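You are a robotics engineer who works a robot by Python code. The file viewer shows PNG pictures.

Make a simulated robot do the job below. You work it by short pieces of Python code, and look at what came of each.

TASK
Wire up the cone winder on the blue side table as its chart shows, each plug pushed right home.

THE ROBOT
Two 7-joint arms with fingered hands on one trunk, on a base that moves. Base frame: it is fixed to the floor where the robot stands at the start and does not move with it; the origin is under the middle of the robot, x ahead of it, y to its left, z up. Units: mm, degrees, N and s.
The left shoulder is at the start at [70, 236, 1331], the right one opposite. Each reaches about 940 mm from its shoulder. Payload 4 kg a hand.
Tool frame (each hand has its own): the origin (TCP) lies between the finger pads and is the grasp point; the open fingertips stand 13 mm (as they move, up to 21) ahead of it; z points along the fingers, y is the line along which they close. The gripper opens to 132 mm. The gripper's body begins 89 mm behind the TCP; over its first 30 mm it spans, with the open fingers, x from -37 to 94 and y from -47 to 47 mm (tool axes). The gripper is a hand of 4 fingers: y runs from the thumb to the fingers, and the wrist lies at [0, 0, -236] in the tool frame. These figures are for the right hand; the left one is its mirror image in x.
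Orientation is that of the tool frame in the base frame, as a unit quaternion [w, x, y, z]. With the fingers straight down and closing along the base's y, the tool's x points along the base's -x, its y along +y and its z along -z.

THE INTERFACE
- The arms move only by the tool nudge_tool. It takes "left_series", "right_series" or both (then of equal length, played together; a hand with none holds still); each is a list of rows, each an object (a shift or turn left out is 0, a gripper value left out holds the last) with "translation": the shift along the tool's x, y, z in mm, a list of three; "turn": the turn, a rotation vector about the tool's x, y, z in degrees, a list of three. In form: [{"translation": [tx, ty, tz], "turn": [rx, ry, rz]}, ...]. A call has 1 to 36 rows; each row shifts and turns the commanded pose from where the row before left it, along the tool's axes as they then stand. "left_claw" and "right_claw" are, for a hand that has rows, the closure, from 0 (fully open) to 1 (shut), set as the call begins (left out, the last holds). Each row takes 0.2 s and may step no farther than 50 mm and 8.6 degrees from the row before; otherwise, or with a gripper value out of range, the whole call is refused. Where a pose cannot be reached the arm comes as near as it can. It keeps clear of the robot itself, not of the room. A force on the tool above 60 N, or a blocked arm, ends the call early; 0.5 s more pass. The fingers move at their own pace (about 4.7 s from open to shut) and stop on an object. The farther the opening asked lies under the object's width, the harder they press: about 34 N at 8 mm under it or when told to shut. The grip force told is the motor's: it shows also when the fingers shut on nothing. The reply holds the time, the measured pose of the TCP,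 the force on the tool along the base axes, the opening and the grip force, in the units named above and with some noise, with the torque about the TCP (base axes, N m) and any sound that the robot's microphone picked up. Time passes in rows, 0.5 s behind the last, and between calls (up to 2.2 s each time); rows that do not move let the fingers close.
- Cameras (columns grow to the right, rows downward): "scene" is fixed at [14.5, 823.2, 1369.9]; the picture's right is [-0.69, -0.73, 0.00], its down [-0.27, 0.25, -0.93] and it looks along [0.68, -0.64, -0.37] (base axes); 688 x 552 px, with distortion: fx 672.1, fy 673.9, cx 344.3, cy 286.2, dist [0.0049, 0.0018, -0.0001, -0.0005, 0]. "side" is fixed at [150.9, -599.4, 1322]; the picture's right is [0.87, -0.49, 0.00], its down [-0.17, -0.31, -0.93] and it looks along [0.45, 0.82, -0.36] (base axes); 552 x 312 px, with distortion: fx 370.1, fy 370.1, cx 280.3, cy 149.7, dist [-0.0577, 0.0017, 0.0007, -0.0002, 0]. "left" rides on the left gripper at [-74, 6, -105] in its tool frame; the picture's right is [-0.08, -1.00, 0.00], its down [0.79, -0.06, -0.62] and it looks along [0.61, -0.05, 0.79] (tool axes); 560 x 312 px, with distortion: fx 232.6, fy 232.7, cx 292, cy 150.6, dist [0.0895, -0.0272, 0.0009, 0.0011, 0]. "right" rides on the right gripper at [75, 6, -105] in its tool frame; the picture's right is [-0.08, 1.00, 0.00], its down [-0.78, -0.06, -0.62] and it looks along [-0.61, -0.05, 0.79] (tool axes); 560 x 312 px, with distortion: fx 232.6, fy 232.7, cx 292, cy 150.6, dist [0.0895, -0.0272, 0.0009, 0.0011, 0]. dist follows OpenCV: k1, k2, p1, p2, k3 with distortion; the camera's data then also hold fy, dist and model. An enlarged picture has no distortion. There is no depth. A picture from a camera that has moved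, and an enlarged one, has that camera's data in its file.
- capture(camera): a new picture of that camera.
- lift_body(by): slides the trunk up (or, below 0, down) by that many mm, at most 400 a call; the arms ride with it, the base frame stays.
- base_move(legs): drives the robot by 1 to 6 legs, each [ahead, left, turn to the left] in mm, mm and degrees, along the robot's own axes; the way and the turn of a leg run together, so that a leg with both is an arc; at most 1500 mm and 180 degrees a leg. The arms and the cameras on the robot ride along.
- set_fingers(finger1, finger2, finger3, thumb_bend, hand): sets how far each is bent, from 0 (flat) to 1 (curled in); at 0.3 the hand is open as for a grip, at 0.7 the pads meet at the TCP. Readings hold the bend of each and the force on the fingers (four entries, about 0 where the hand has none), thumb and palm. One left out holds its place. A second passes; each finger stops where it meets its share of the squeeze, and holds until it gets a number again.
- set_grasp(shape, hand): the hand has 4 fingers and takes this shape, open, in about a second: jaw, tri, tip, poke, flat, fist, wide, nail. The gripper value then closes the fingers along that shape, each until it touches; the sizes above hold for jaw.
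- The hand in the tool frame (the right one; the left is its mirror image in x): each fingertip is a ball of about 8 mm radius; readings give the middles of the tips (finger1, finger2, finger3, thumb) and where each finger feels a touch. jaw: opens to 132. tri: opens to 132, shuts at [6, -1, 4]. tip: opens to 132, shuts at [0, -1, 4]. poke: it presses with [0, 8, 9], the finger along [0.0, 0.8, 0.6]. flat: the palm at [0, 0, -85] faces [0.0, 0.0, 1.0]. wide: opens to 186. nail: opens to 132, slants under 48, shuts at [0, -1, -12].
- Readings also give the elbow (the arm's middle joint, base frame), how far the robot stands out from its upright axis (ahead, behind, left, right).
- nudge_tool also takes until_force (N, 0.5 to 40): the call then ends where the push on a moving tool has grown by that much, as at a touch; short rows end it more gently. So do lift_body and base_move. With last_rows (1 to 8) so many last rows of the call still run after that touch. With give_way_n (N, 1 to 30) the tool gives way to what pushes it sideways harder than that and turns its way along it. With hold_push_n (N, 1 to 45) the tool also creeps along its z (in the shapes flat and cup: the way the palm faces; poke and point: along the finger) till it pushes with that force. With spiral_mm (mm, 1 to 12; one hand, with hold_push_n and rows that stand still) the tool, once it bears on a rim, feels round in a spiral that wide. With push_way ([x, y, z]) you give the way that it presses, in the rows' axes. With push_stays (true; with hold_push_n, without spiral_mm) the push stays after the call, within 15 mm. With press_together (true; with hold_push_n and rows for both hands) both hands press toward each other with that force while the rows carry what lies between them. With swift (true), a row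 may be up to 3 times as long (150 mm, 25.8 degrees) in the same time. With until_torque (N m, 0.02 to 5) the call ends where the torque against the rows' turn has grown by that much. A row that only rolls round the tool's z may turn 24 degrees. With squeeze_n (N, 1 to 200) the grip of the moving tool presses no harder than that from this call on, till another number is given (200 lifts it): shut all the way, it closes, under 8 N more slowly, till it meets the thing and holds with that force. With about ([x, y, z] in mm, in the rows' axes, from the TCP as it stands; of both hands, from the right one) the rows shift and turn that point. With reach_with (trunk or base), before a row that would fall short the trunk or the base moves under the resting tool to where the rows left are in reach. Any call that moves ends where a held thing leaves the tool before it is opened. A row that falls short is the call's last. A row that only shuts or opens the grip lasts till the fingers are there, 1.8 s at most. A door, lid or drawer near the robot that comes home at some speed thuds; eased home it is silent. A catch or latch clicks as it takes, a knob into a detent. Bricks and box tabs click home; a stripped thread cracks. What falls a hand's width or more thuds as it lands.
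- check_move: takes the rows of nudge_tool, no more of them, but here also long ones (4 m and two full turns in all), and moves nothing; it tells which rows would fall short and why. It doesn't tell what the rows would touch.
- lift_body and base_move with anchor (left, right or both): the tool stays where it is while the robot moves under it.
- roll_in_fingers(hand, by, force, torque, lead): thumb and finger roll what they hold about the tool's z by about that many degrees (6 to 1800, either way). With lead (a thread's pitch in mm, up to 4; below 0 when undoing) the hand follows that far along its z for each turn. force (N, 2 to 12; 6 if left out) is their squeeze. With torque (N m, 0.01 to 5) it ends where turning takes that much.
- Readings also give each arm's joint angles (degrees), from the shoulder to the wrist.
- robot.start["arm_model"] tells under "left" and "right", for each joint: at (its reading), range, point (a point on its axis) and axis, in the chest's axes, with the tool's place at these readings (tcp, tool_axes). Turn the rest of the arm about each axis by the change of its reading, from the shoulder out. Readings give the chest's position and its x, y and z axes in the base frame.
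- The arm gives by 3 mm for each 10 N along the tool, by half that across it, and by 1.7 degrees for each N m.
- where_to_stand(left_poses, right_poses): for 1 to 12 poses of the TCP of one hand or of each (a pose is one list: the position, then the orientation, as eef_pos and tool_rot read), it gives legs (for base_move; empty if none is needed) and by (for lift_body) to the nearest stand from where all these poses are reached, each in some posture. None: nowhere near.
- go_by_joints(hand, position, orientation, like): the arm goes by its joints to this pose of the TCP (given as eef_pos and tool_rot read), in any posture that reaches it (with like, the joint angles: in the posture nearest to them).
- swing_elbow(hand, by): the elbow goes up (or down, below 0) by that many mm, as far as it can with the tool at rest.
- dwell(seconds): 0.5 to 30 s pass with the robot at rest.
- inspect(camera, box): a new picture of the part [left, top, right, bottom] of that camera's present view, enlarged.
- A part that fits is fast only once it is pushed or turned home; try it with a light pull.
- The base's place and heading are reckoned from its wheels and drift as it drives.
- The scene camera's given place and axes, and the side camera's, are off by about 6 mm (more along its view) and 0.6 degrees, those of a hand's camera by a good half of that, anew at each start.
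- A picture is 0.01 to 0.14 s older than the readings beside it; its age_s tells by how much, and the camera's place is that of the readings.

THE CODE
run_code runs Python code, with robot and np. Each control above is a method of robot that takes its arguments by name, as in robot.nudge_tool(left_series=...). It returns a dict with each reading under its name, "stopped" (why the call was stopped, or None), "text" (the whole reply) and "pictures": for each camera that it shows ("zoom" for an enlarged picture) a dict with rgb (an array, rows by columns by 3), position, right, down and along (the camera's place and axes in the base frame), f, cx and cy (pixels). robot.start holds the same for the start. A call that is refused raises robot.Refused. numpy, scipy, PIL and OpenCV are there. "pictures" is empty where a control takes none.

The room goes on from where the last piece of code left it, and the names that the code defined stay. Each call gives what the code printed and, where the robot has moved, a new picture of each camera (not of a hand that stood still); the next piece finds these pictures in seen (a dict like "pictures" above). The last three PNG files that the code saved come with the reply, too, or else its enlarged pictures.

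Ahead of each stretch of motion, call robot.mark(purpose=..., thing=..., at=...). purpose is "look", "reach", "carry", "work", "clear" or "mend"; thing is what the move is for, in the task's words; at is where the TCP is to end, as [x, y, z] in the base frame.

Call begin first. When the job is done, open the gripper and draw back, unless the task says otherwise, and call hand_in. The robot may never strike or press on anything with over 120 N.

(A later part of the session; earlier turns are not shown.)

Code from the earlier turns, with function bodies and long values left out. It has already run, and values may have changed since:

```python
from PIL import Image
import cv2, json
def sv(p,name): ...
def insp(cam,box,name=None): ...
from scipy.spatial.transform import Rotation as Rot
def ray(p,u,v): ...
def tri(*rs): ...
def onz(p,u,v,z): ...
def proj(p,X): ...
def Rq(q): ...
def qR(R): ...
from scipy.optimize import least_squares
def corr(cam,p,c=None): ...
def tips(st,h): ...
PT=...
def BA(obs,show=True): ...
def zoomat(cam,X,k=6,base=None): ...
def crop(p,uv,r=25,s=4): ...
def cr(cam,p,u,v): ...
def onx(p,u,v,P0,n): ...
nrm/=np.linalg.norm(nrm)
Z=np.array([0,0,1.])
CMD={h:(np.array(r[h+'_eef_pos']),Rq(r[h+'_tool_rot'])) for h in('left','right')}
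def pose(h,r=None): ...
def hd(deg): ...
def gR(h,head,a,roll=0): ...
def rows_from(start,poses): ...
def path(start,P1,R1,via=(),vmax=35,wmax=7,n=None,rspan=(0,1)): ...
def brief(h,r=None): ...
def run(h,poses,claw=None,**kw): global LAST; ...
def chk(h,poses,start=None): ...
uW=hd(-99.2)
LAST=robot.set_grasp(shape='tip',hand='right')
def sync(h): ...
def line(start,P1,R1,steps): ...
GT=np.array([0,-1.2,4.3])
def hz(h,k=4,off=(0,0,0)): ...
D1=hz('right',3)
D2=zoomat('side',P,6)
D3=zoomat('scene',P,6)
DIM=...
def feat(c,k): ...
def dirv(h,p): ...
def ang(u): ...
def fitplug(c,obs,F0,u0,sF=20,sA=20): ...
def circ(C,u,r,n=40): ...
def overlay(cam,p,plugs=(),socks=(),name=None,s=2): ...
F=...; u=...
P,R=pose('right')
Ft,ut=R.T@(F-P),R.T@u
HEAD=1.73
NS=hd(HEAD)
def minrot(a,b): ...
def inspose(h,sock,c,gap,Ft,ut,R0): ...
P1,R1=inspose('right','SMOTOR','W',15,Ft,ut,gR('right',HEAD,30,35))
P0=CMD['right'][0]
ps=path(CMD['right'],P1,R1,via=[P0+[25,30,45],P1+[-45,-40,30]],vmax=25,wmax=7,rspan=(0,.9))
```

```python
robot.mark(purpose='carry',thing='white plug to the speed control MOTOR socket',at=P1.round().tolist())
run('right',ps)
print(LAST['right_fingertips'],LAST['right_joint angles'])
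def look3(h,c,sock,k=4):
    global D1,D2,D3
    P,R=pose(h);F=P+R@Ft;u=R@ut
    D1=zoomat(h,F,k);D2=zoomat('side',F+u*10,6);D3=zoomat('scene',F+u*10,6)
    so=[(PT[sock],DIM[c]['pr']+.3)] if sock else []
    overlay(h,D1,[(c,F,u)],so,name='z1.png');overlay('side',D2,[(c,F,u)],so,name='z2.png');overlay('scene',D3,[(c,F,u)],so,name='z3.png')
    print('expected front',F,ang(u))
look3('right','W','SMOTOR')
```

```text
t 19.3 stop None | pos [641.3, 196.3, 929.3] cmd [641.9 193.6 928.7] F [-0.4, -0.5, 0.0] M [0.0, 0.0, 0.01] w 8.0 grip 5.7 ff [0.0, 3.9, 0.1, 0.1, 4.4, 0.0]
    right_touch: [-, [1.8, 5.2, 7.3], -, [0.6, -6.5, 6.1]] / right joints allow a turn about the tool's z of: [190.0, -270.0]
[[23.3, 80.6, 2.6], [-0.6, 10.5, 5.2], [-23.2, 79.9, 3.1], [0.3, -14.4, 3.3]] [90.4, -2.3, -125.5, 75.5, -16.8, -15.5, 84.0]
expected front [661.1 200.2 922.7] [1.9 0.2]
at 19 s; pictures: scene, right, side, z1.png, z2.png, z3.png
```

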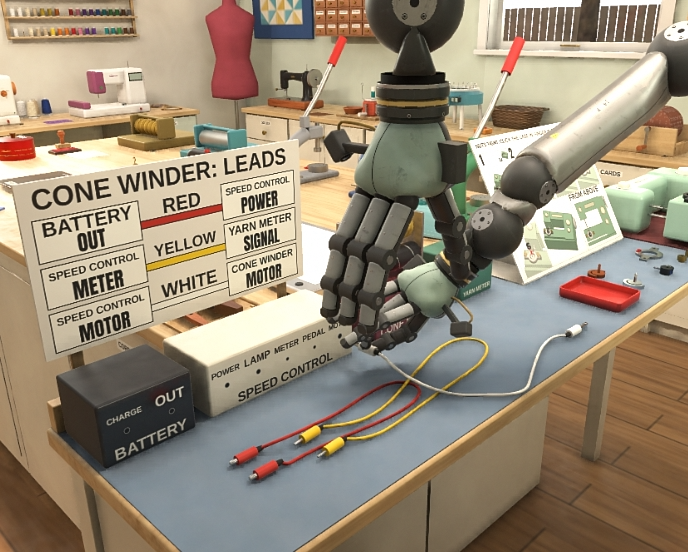

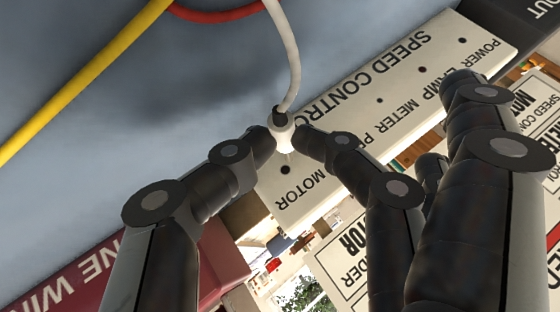

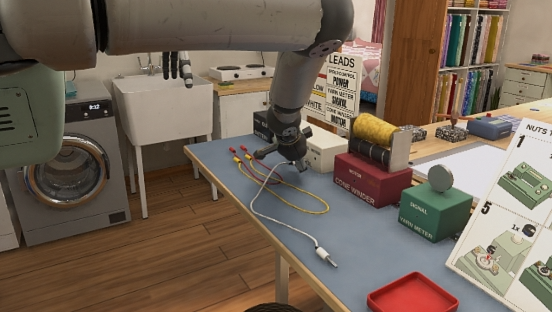

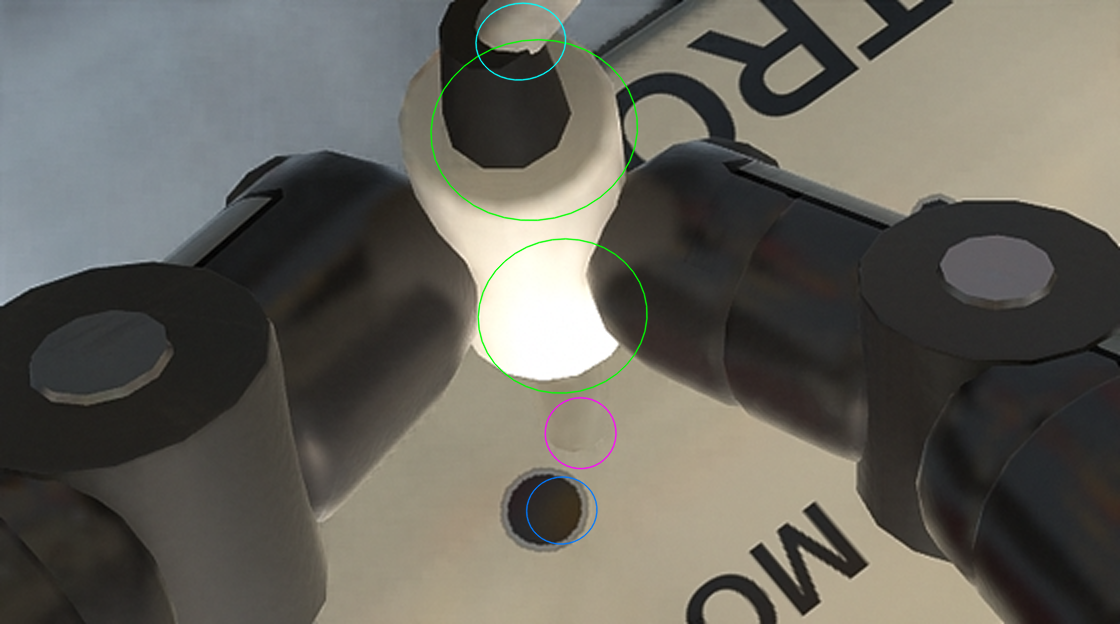

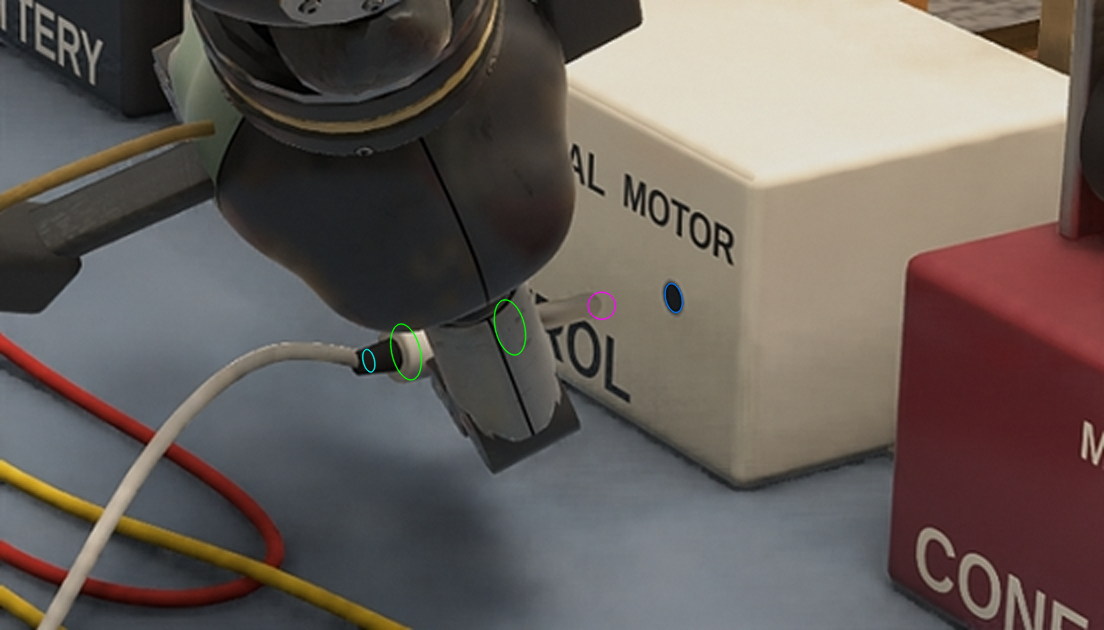

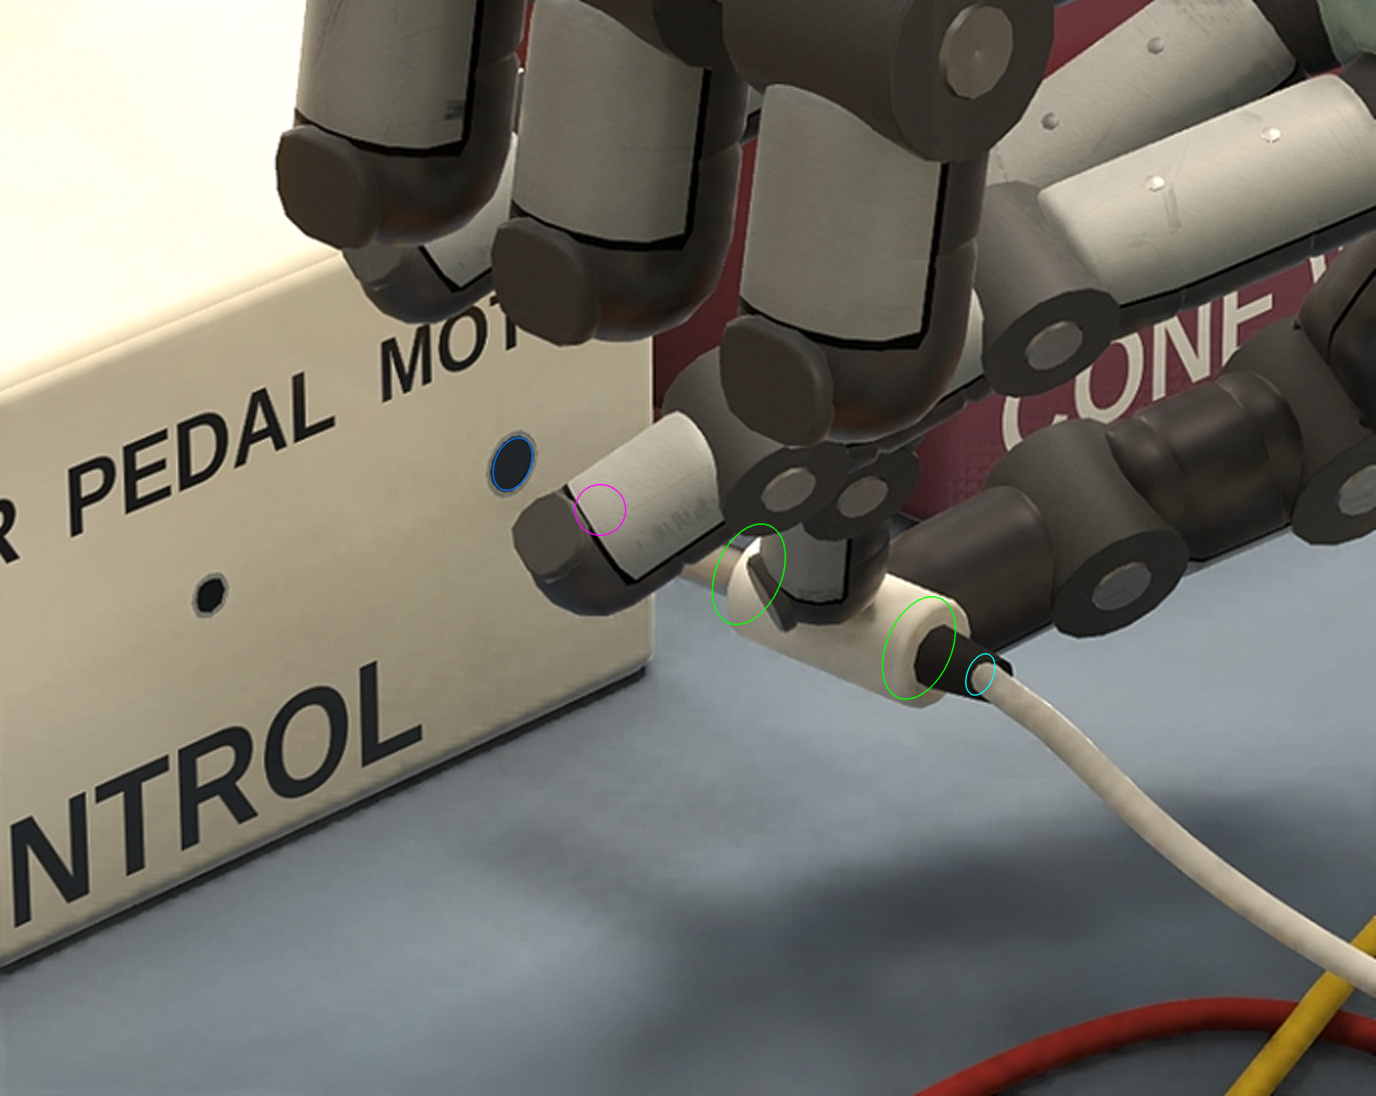

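```python
def anchor(cam,p,X,u,v):
    # shift the picture's pose so that the known point X falls on pixel (u,v)
    o,d=ray(corr(cam,p),u,v);e=(X-o)-d*((X-o)@d);q=dict(p);q['position']=np.array(p['position'])+e;print(cam,'shift',e);return q
def h2(*a): return [(x+.5)/2-.5 for x in a]
D1a=anchor('right',D1,PT['SMOTOR'],*h2(545,509))
P,R=pose('right')
F,u=fitplug('W',[('right',D1a,'s',*h2(572,416),1.5),('right',D1a,'r',*h2(511,113),1.5),('right',D1a,'f',*h2(546,304),2),('right',D1a,'b',*h2(492,22),3),
('side',D2,'s',*h2(603,305),1),('side',D2,'r',*h2(401,356),1),('side',D2,'b',*h2(361,361),1),
('scene',D3,'r',*h2(935,655),1.5),('scene',D3,'b',*h2(995,678),1.5),('scene',D3,'f',*h2(760,583),2)],P+R@Ft,R@ut)
def rel(sock,X): 
    d=X-PT[sock];return np.array([d@NS,d@np.cross(Z,NS),d[2]])
print('tip rel',rel('SMOTOR',F+u*29))
so=[(PT['SMOTOR'],3.5)]
overlay('right',D1a,[('W',F,u)],so,name='z1.png');overlay('side',D2,[('W',F,u)],so,name='z2.png');overlay('scene',D3,[('W',F,u)],so,name='z3.png');
```

```text
right shift [0.1 1.2 1. ]
front [659.3 200.5 922.7] head,pitch [2.7 0.2] res [-1.2  1.4 -1.4 -0.2 -0.4 -0.8 -0.5  0.4 -4.9  0.2 -1.1 -1.7  0.5  0.3
 -2.  -1.1 -1.3 -0.1 -0.9 -1. ]
tip rel [-17.2   3.7   0.9]
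at 19 s; pictures: z1.png, z2.png, z3.png
```

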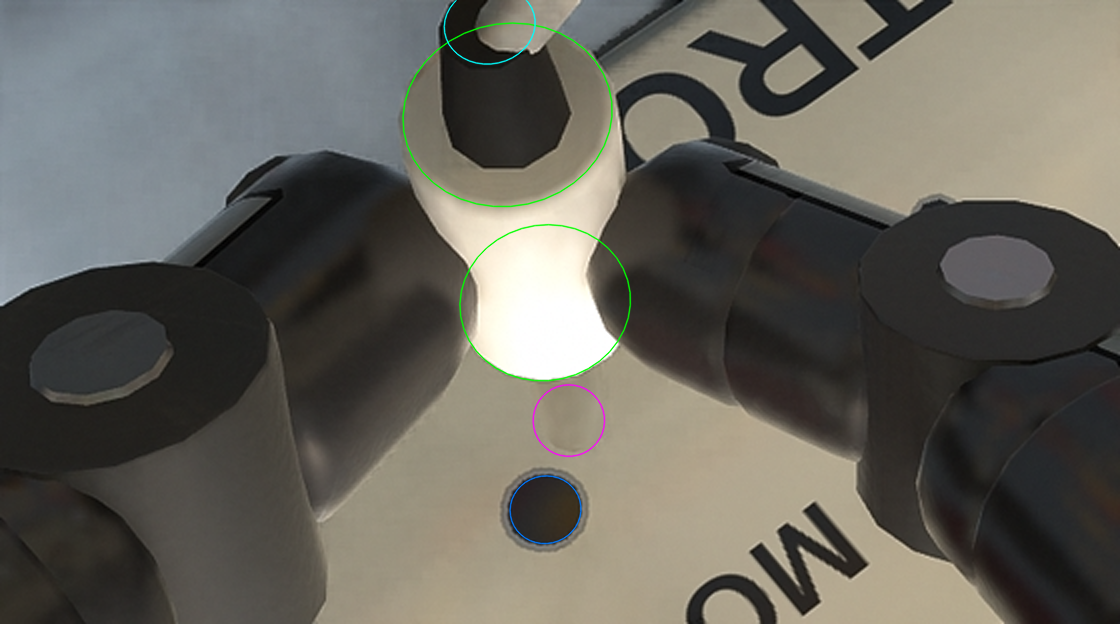

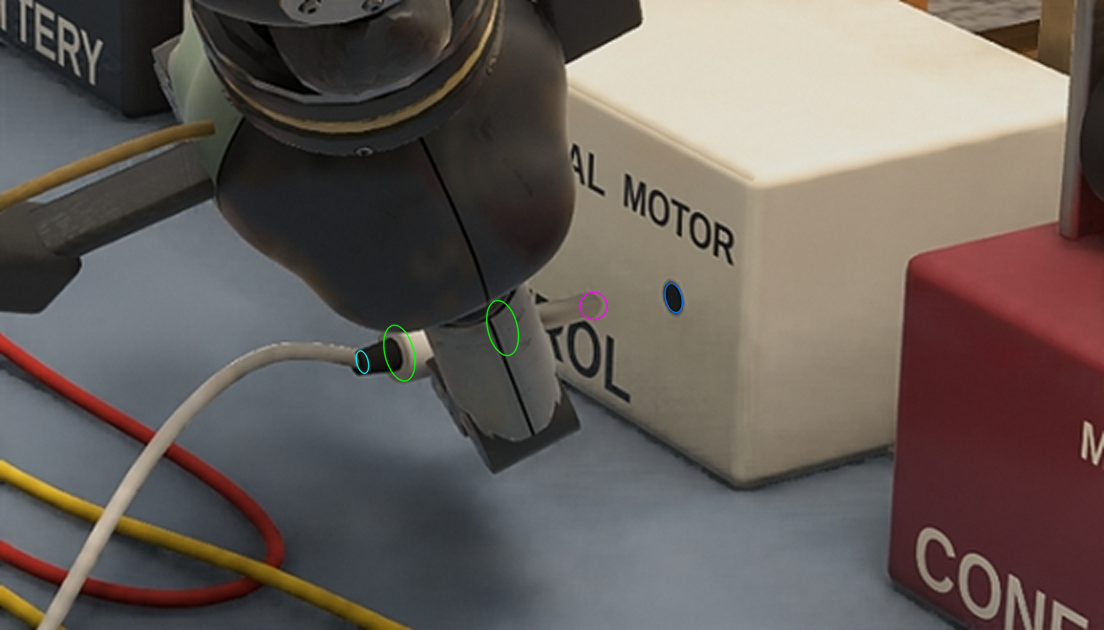

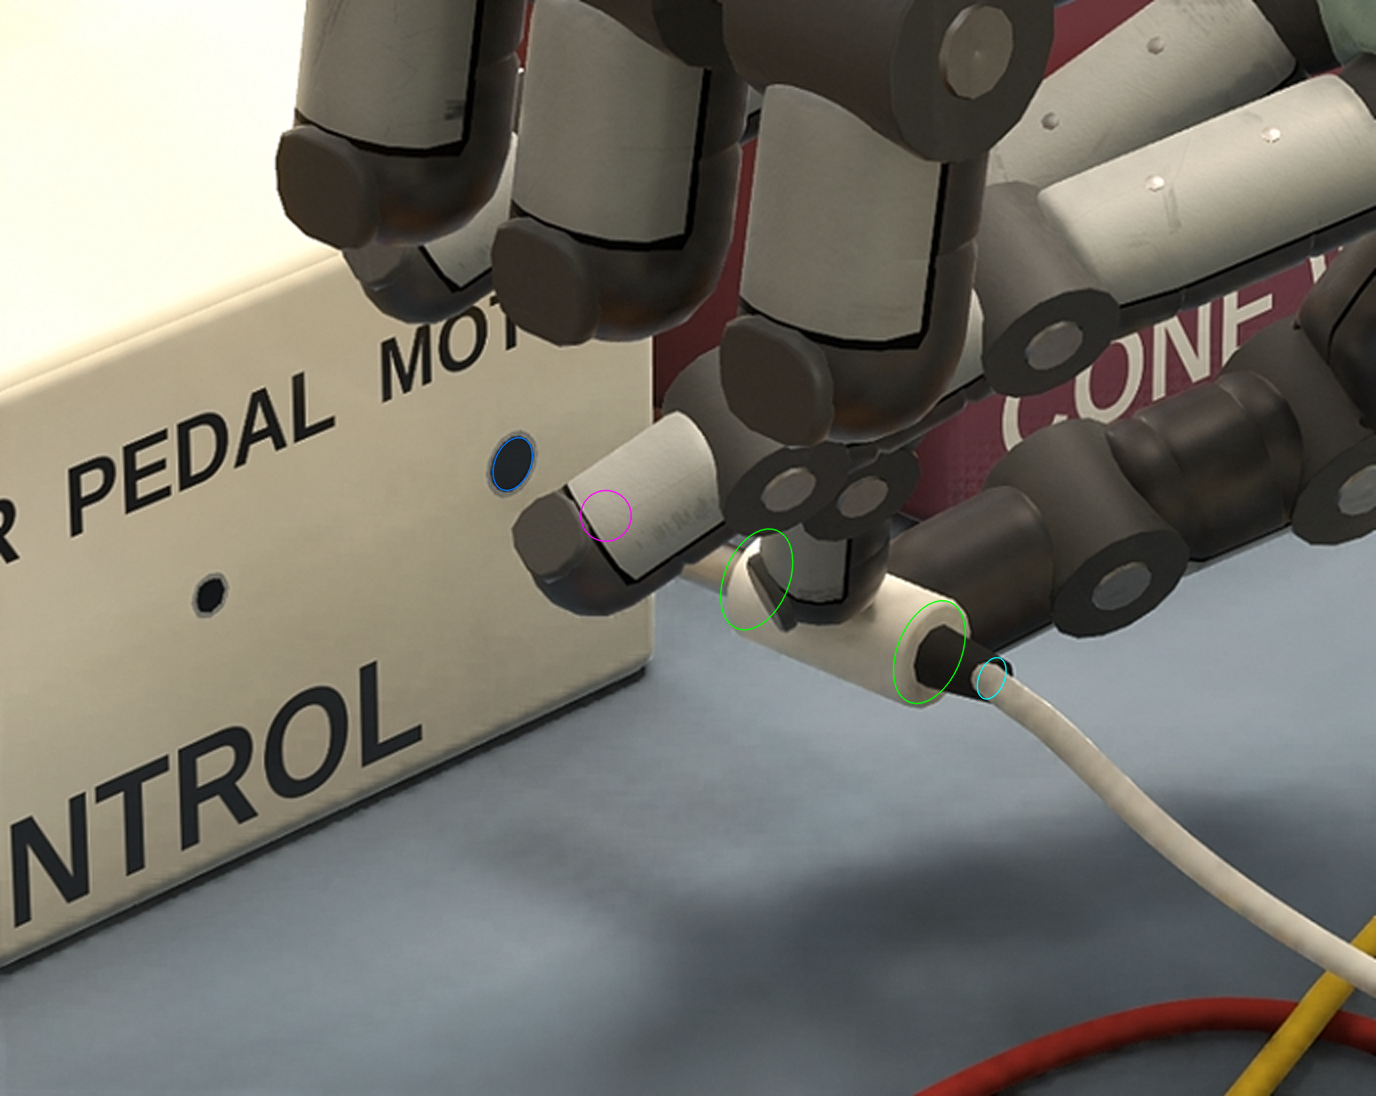

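```python
DIM['W'].update(pin=30,L=29)
def correct(h,sock,c,F,u,gap,kr=1.0):
    # commanded pose that takes the measured plug (F,u) onto the socket's axis
    Pm,Rm=pose(h);Pc,Rc=CMD[h]
    dR=Rot.from_rotvec(Rot.from_matrix(minrot(u,NS)).as_rotvec()*kr).as_matrix()
    tip=F+u*DIM[c]['pin']
    Pn=PT[sock]-NS*gap+dR@(Pm-tip)
    return Pc+(Pn-Pm),dR@Rc
P1,R1=correct('right','SMOTOR','W',F,u,2.0)
robot.mark(purpose='work',thing='push the white plug into the speed control MOTOR socket',at=(P1+NS*32).round().tolist())
run('right',line(CMD['right'],P1,R1,[1,1.2,.8]))
Ft,ut=R.T@(F-P),R.T@u
look3('right','W','SMOTOR')
```

```text
t 20.2 stop None | pos [657.0, 193.3, 927.6] cmd [656.1 191.1 928. ] F [-0.8, -0.3, -0.3] M [-0.03, 0.01, -0.02] w 8.0 grip 5.5 ff [0.0, 3.9, 0.0, 0.0, 4.4, 0.0]
    right_touch: [-, [1.2, 4.6, 7.3], -, [1.0, -7.2, 6.1]] / right joints allow a turn about the tool's z of: [190.0, -270.0]
expected front [675.1 197.3 921. ] [1.8 0. ]
at 20 s; pictures: scene, right, side, z1.png, z2.png, z3.png
```

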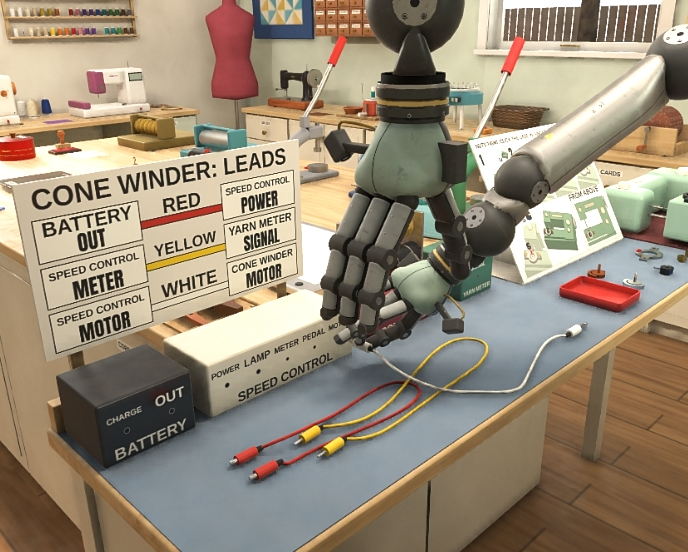

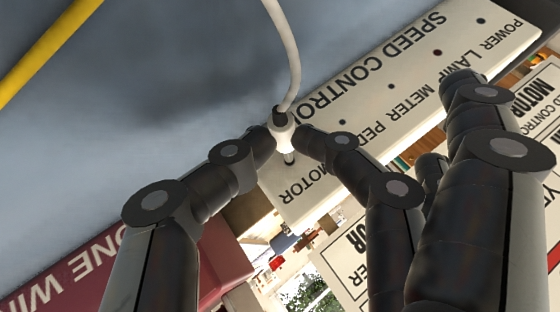

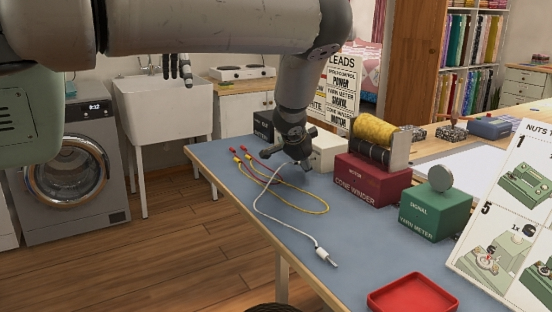

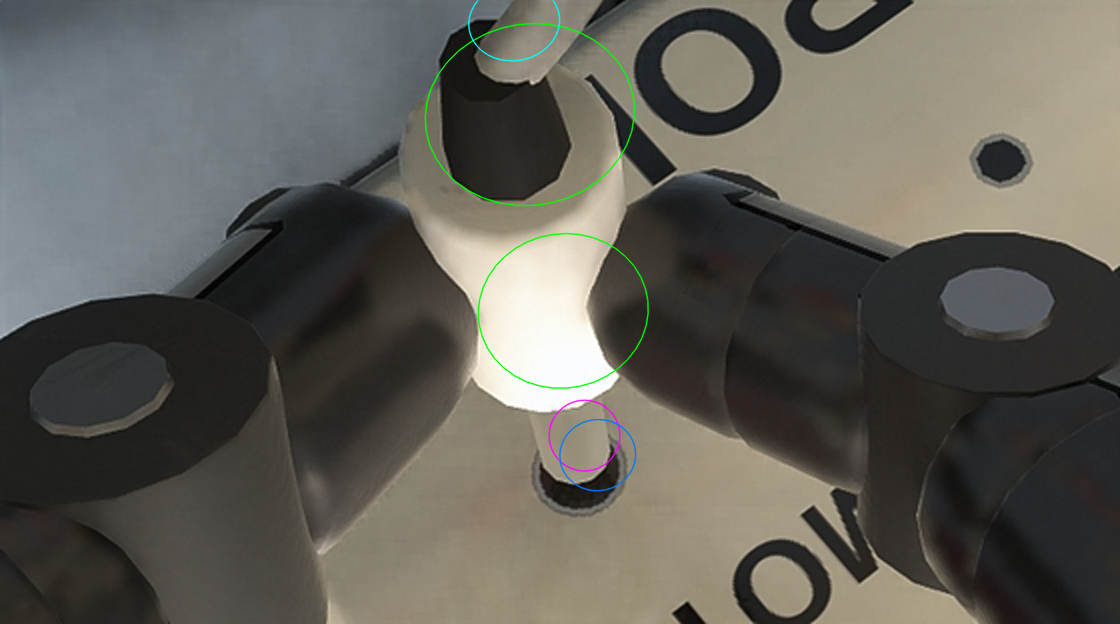

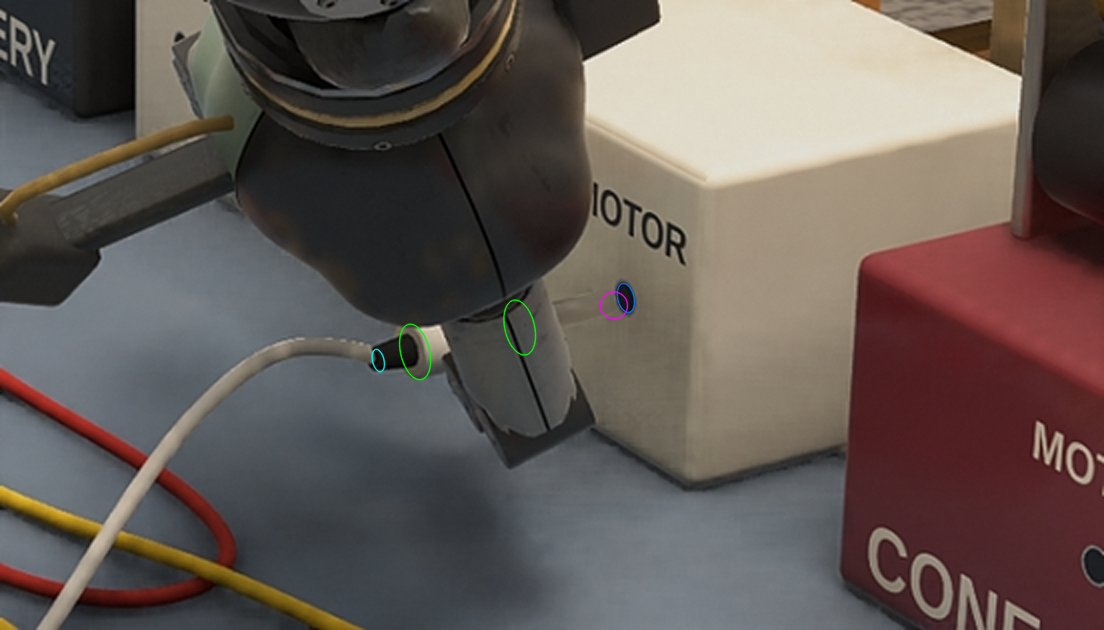

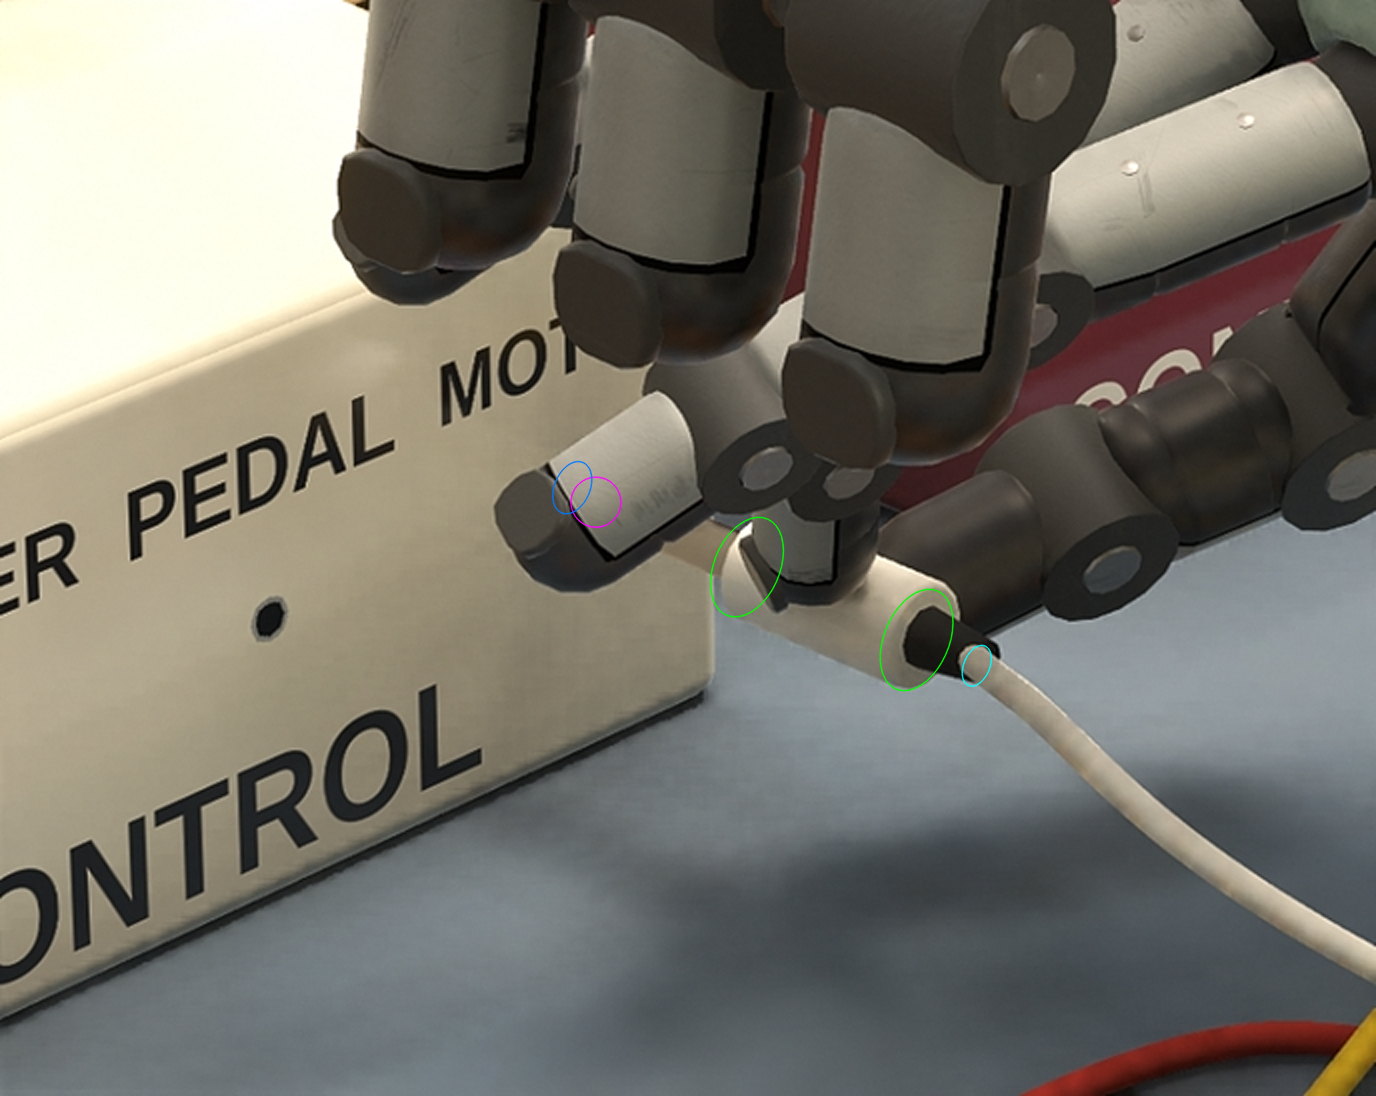

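```python
P,R=CMD['right'];P=P+np.array([0,-.25,.35])
run('right',[(P+NS*d,R) for d in [2,4,6,8,11,14,17,20,23,26,28,30,32,33]],until_force=4)
print(LAST['right_fingertips'])
look3('right','W','SMOTOR')
```

```text
t 22.6 stop stopped in row 10 (right hand): the force on the tool changed by as much as was asked; the commanded pose now lies on the row's line, as far along as the tool got | pos [673.6, 192.9, 930.6] cmd [673.6 192.9 930.6] F [3.2, -1.3, 2.6] M [0.03, -0.03, -0.01] w 6.2 grip 5.2 ff [0.0, 2.7, 0.0, 0.0, 1.9, 0.0]
    right_touch: [-, [2.6, 3.4, 8.6], -, [3.2, -5.3, 7.6]] / right joints allow a turn about the tool's z of: [190.0, -270.0] / stopped in row 10 (right hand): the force on the tool changed by as much as was asked; the commanded pose now lies on the row's line, as far along as the tool got
[[23.2, 84.1, 1.3], [0.3, 8.6, 3.4], [-23.3, 84.1, 0.3], [-0.1, -11.1, 2.0]]
expected front [691.7 196.8 924. ] [1.8 0.2]
at 23 s; pictures: scene, right, side, z1.png, z2.png, z3.png
```

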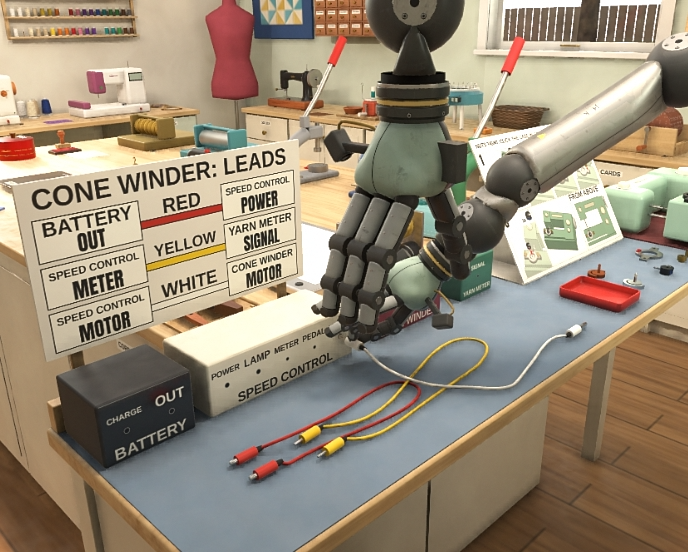

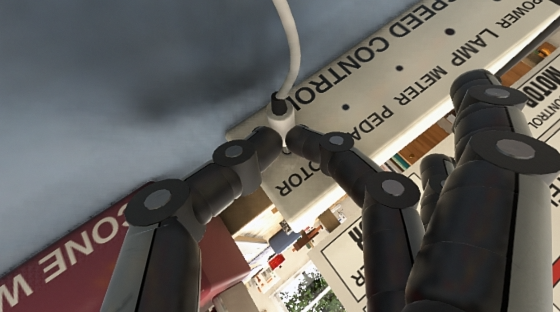

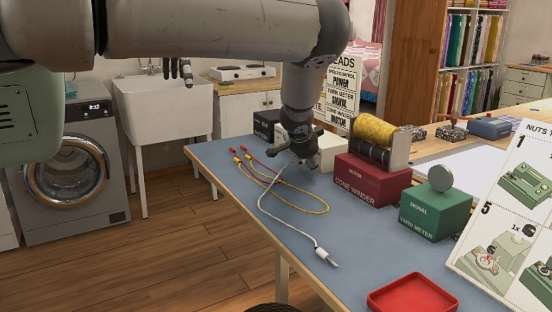

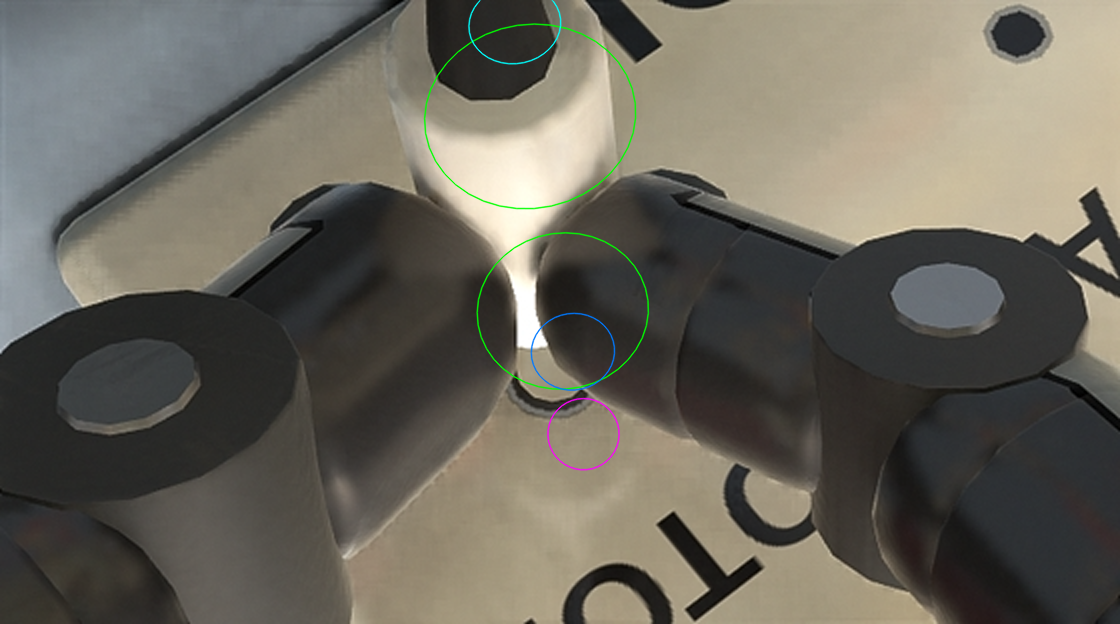

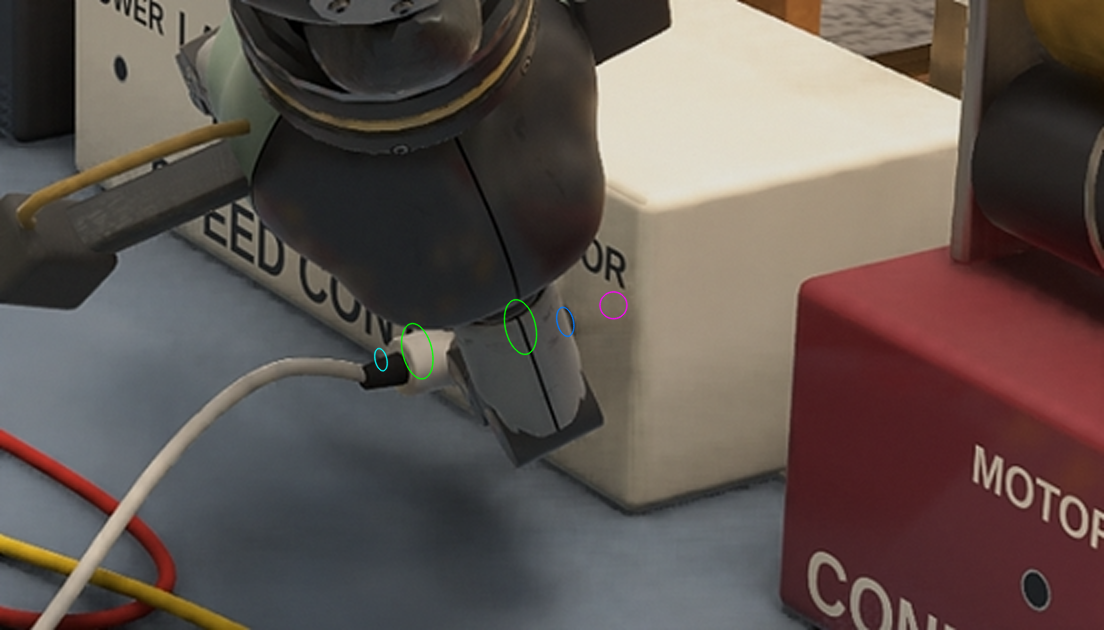

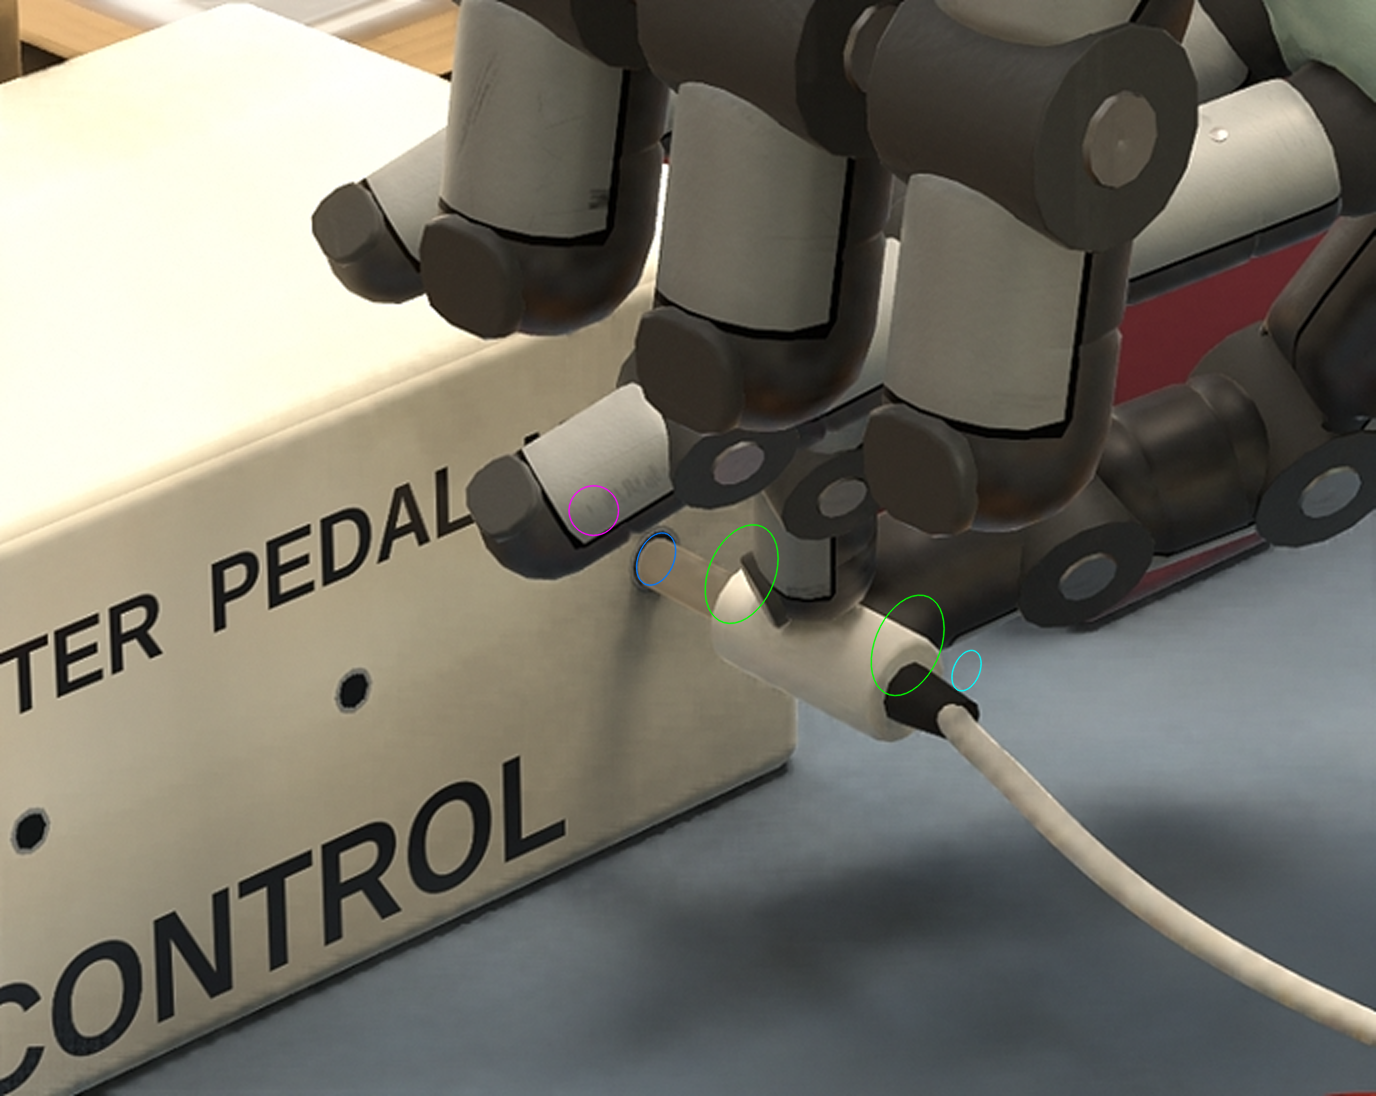

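```python
D1a=anchor('right',D1,PT['PEDAL'],*h2(1018,33))
D1a=anchor('right',D1,PT['SMOTOR'],*h2(553,372))
P,R=pose('right')
F,u=fitplug('W',[('right',D1a,'r',*h2(496,38),2),('right',D1a,'f',*h2(535,268),3),
('side',D2,'r',*h2(410,367),1),('side',D2,'b',*h2(369,375),1),
('scene',D3,'r',*h2(908,692),1.5),('scene',D3,'b',*h2(961,718),1.5),('scene',D3,'f',*h2(749,614),2)],P+R@Ft,R@ut)
print('front rel',rel('SMOTOR',F),'tip',rel('SMOTOR',F+30*u))
print('pinch rel',rel('SMOTOR',P+R@GT), 'ball px',proj(corr('right',D1),tips(LAST,'right')[[1,3]])*2)
for i in range(3):
    q=robot.capture(camera='right')['pictures']['right'];print(q['position'],q['along']*1000)
```

```text
right shift [-1.3  2.1  0. ]
right shift [-0.6  2.3 -0.3]
front [689.6 198.9 919.9] head,pitch [0.4 1.5] res [-1.4  2.7 -1.1 -0.1 -3.9  0.1 -1.8  0.7 -1.5 -0.1 -0.1  0.6 -1.9 -0.3]
front rel [-16.    0.6  -2. ] tip [14.  -0.1 -1.2]
pinch rel [-30.1  -3.6   4.9] ball px [[692.  253. ]
 [396.7 290.7]]
[558.8 160.3 977.2] [ 918.9  219.1 -328. ]
[558.8 160.3 977.2] [ 918.9  219.1 -328. ]
[558.8 160.3 977.2] [ 918.9  219.1 -328. ]
at 23 s; pictures: none, as the robot has not moved
```

```python
P,R=CMD['right']
dn=np.cross(NS,R[:,1]);dn*=-np.sign(dn[2]);dn/=np.linalg.norm(dn);print(dn*100)
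P1=P+dn*8-NS*2
robot.mark(purpose='mend',thing='grip the half-inserted white plug across its middle',at=P1.round().tolist())
run('right',[(P,R)]*2+line((P,R),P1,R,[1,1.5,1.5,1]),claw=0.86)
print(LAST['right_fingertips'])
def raw3(h,X,k=4):
    global D1,D2,D3
    D1=zoomat(h,X,k);D2=zoomat('side',X,6);D3=zoomat('scene',X,6);sv(D1,'z1.png');sv(D2,'z2.png');sv(D3,'z3.png')
raw3('right',PT['SMOTOR']-NS*28)
```

```text
[ -1.7  57.4 -81.9]
t 24.9 stop None | pos [672.1, 199.2, 921.1] cmd [671.5 197.4 924.1] F [0.8, 0.2, 0.5] M [0.02, 0.02, 0.02] w 19.6 grip 0.1 ff [0.1, 0.0, 0.0, 0.0, 0.1, 0.1]
    right joints allow a turn about the tool's z of: [190.0, -270.0]
[[22.5, 103.0, -12.0], [-0.4, 17.6, 5.9], [-22.1, 102.4, -12.1], [0.1, -19.3, 3.4]]
at 25 s; pictures: scene, right, side, z1.png, z2.png, z3.png
```

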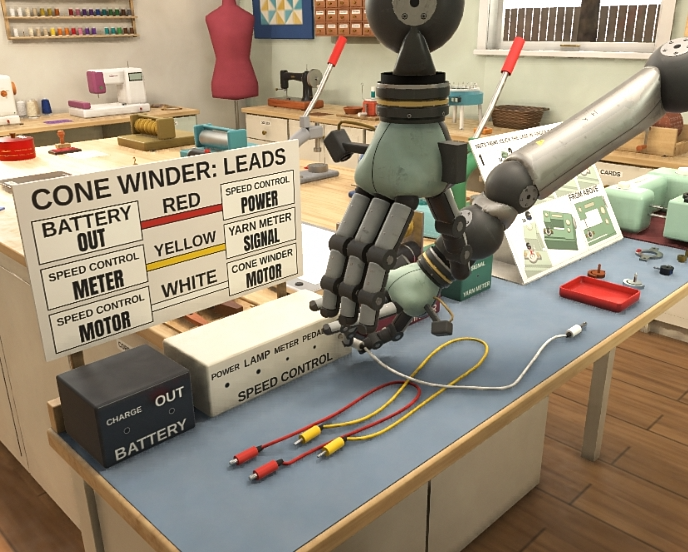

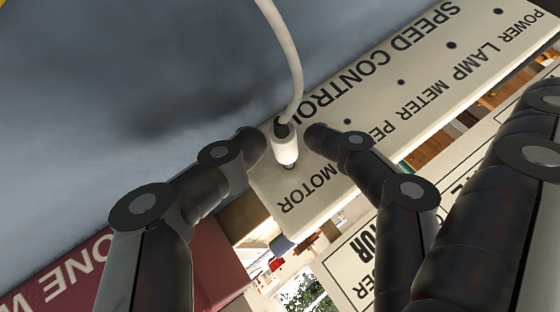

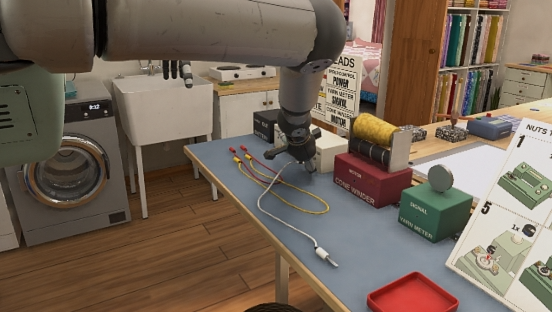

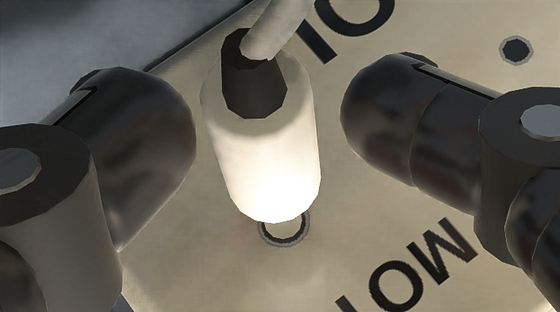

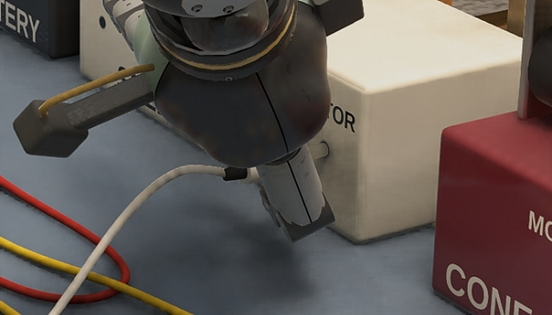

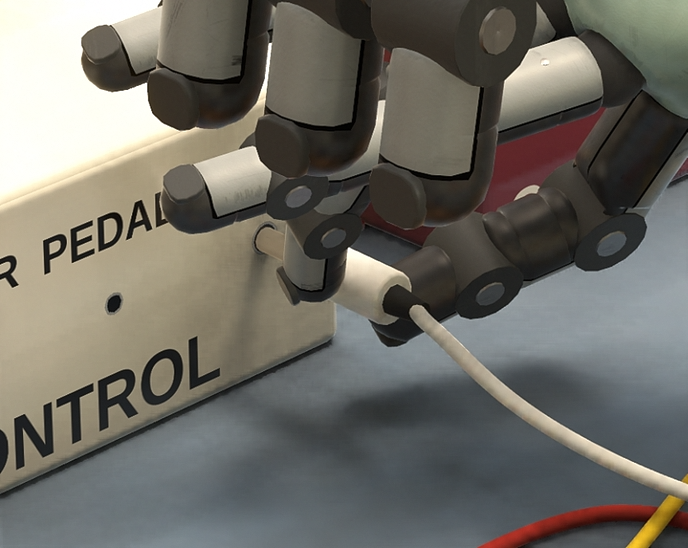

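```python
def run(h,poses,claw=None,**kw):
    global LAST
    import re
    a={h+'_series':rows_from(CMD[h],poses)}
    if claw is not None: a[h+'_claw']=claw
    off=pose(h)[0]-CMD[h][0];start=CMD[h]
    LAST=robot.nudge_tool(**a,**kw)
    if LAST['stopped']:
        m=re.search(r'row (\d+)',LAST['stopped']);i=min(int(m.group(1)),len(poses))-1 if m else len(poses)-1
        A=(poses[i-1] if i else start)[0];B=poses[i][0];d=B-A;n=np.linalg.norm(d)
        CMD[h]=(A+d*((pose(h)[0]-off-A)@d)/n**2 if n>1e-6 else A,poses[i][1])
    elif 'hold_push_n' in kw or 'give_way_n' in kw: CMD[h]=(pose(h)[0],poses[-1][1])
    else: CMD[h]=poses[-1]
    brief(h);return LAST
def turnabout(ps,X,rv):
    dR=Rot.from_rotvec(np.radians(rv)).as_matrix();return X+dR@(ps[0]-X),dR@ps[1]
P,R=CMD['right']
P1,R1=turnabout((P,R),P+R@GT,NS*6);P1=P1-dn*0.6
run('right',line((P,R),P1,R1,[1,1])+[(P1,R1)]*4,claw=1.0,squeeze_n=25)
print(LAST['right_fingertips'],tips(LAST,'right'))
raw3('right',PT['SMOTOR']-NS*28)
```

```text
t 27.1 stop None | pos [672.3, 196.8, 921.8] cmd [671.5 196.7 924.4] F [-0.3, 0.9, -0.1] M [0.0, 0.0, 0.05] w 11.2 grip 25.2 ff [0.0, 21.9, 0.0, 0.1, 21.8, 0.0]
    left_mean force: [0.1, -0.01, -0.24] / right_mean force: [-0.05, 0.87, 0.12] / right_touch: [-, [-1.3, 5.3, 3.5], -, [0.2, -7.0, 2.5]] / right joints allow a turn about the tool's z of: [190.0, -270.0]
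[[23.2, 79.5, 2.9], [0.0, 11.1, 3.7], [-23.3, 81.4, 3.1], [0.0, -12.7, 2.3]] [[650.5 265.2 963.2]
 [673.7 207.4 926.7]
 [691.4 253.3 982. ]
 [673.8 188.6 912. ]]
at 27 s; pictures: scene, right, side, z1.png, z2.png, z3.png
```

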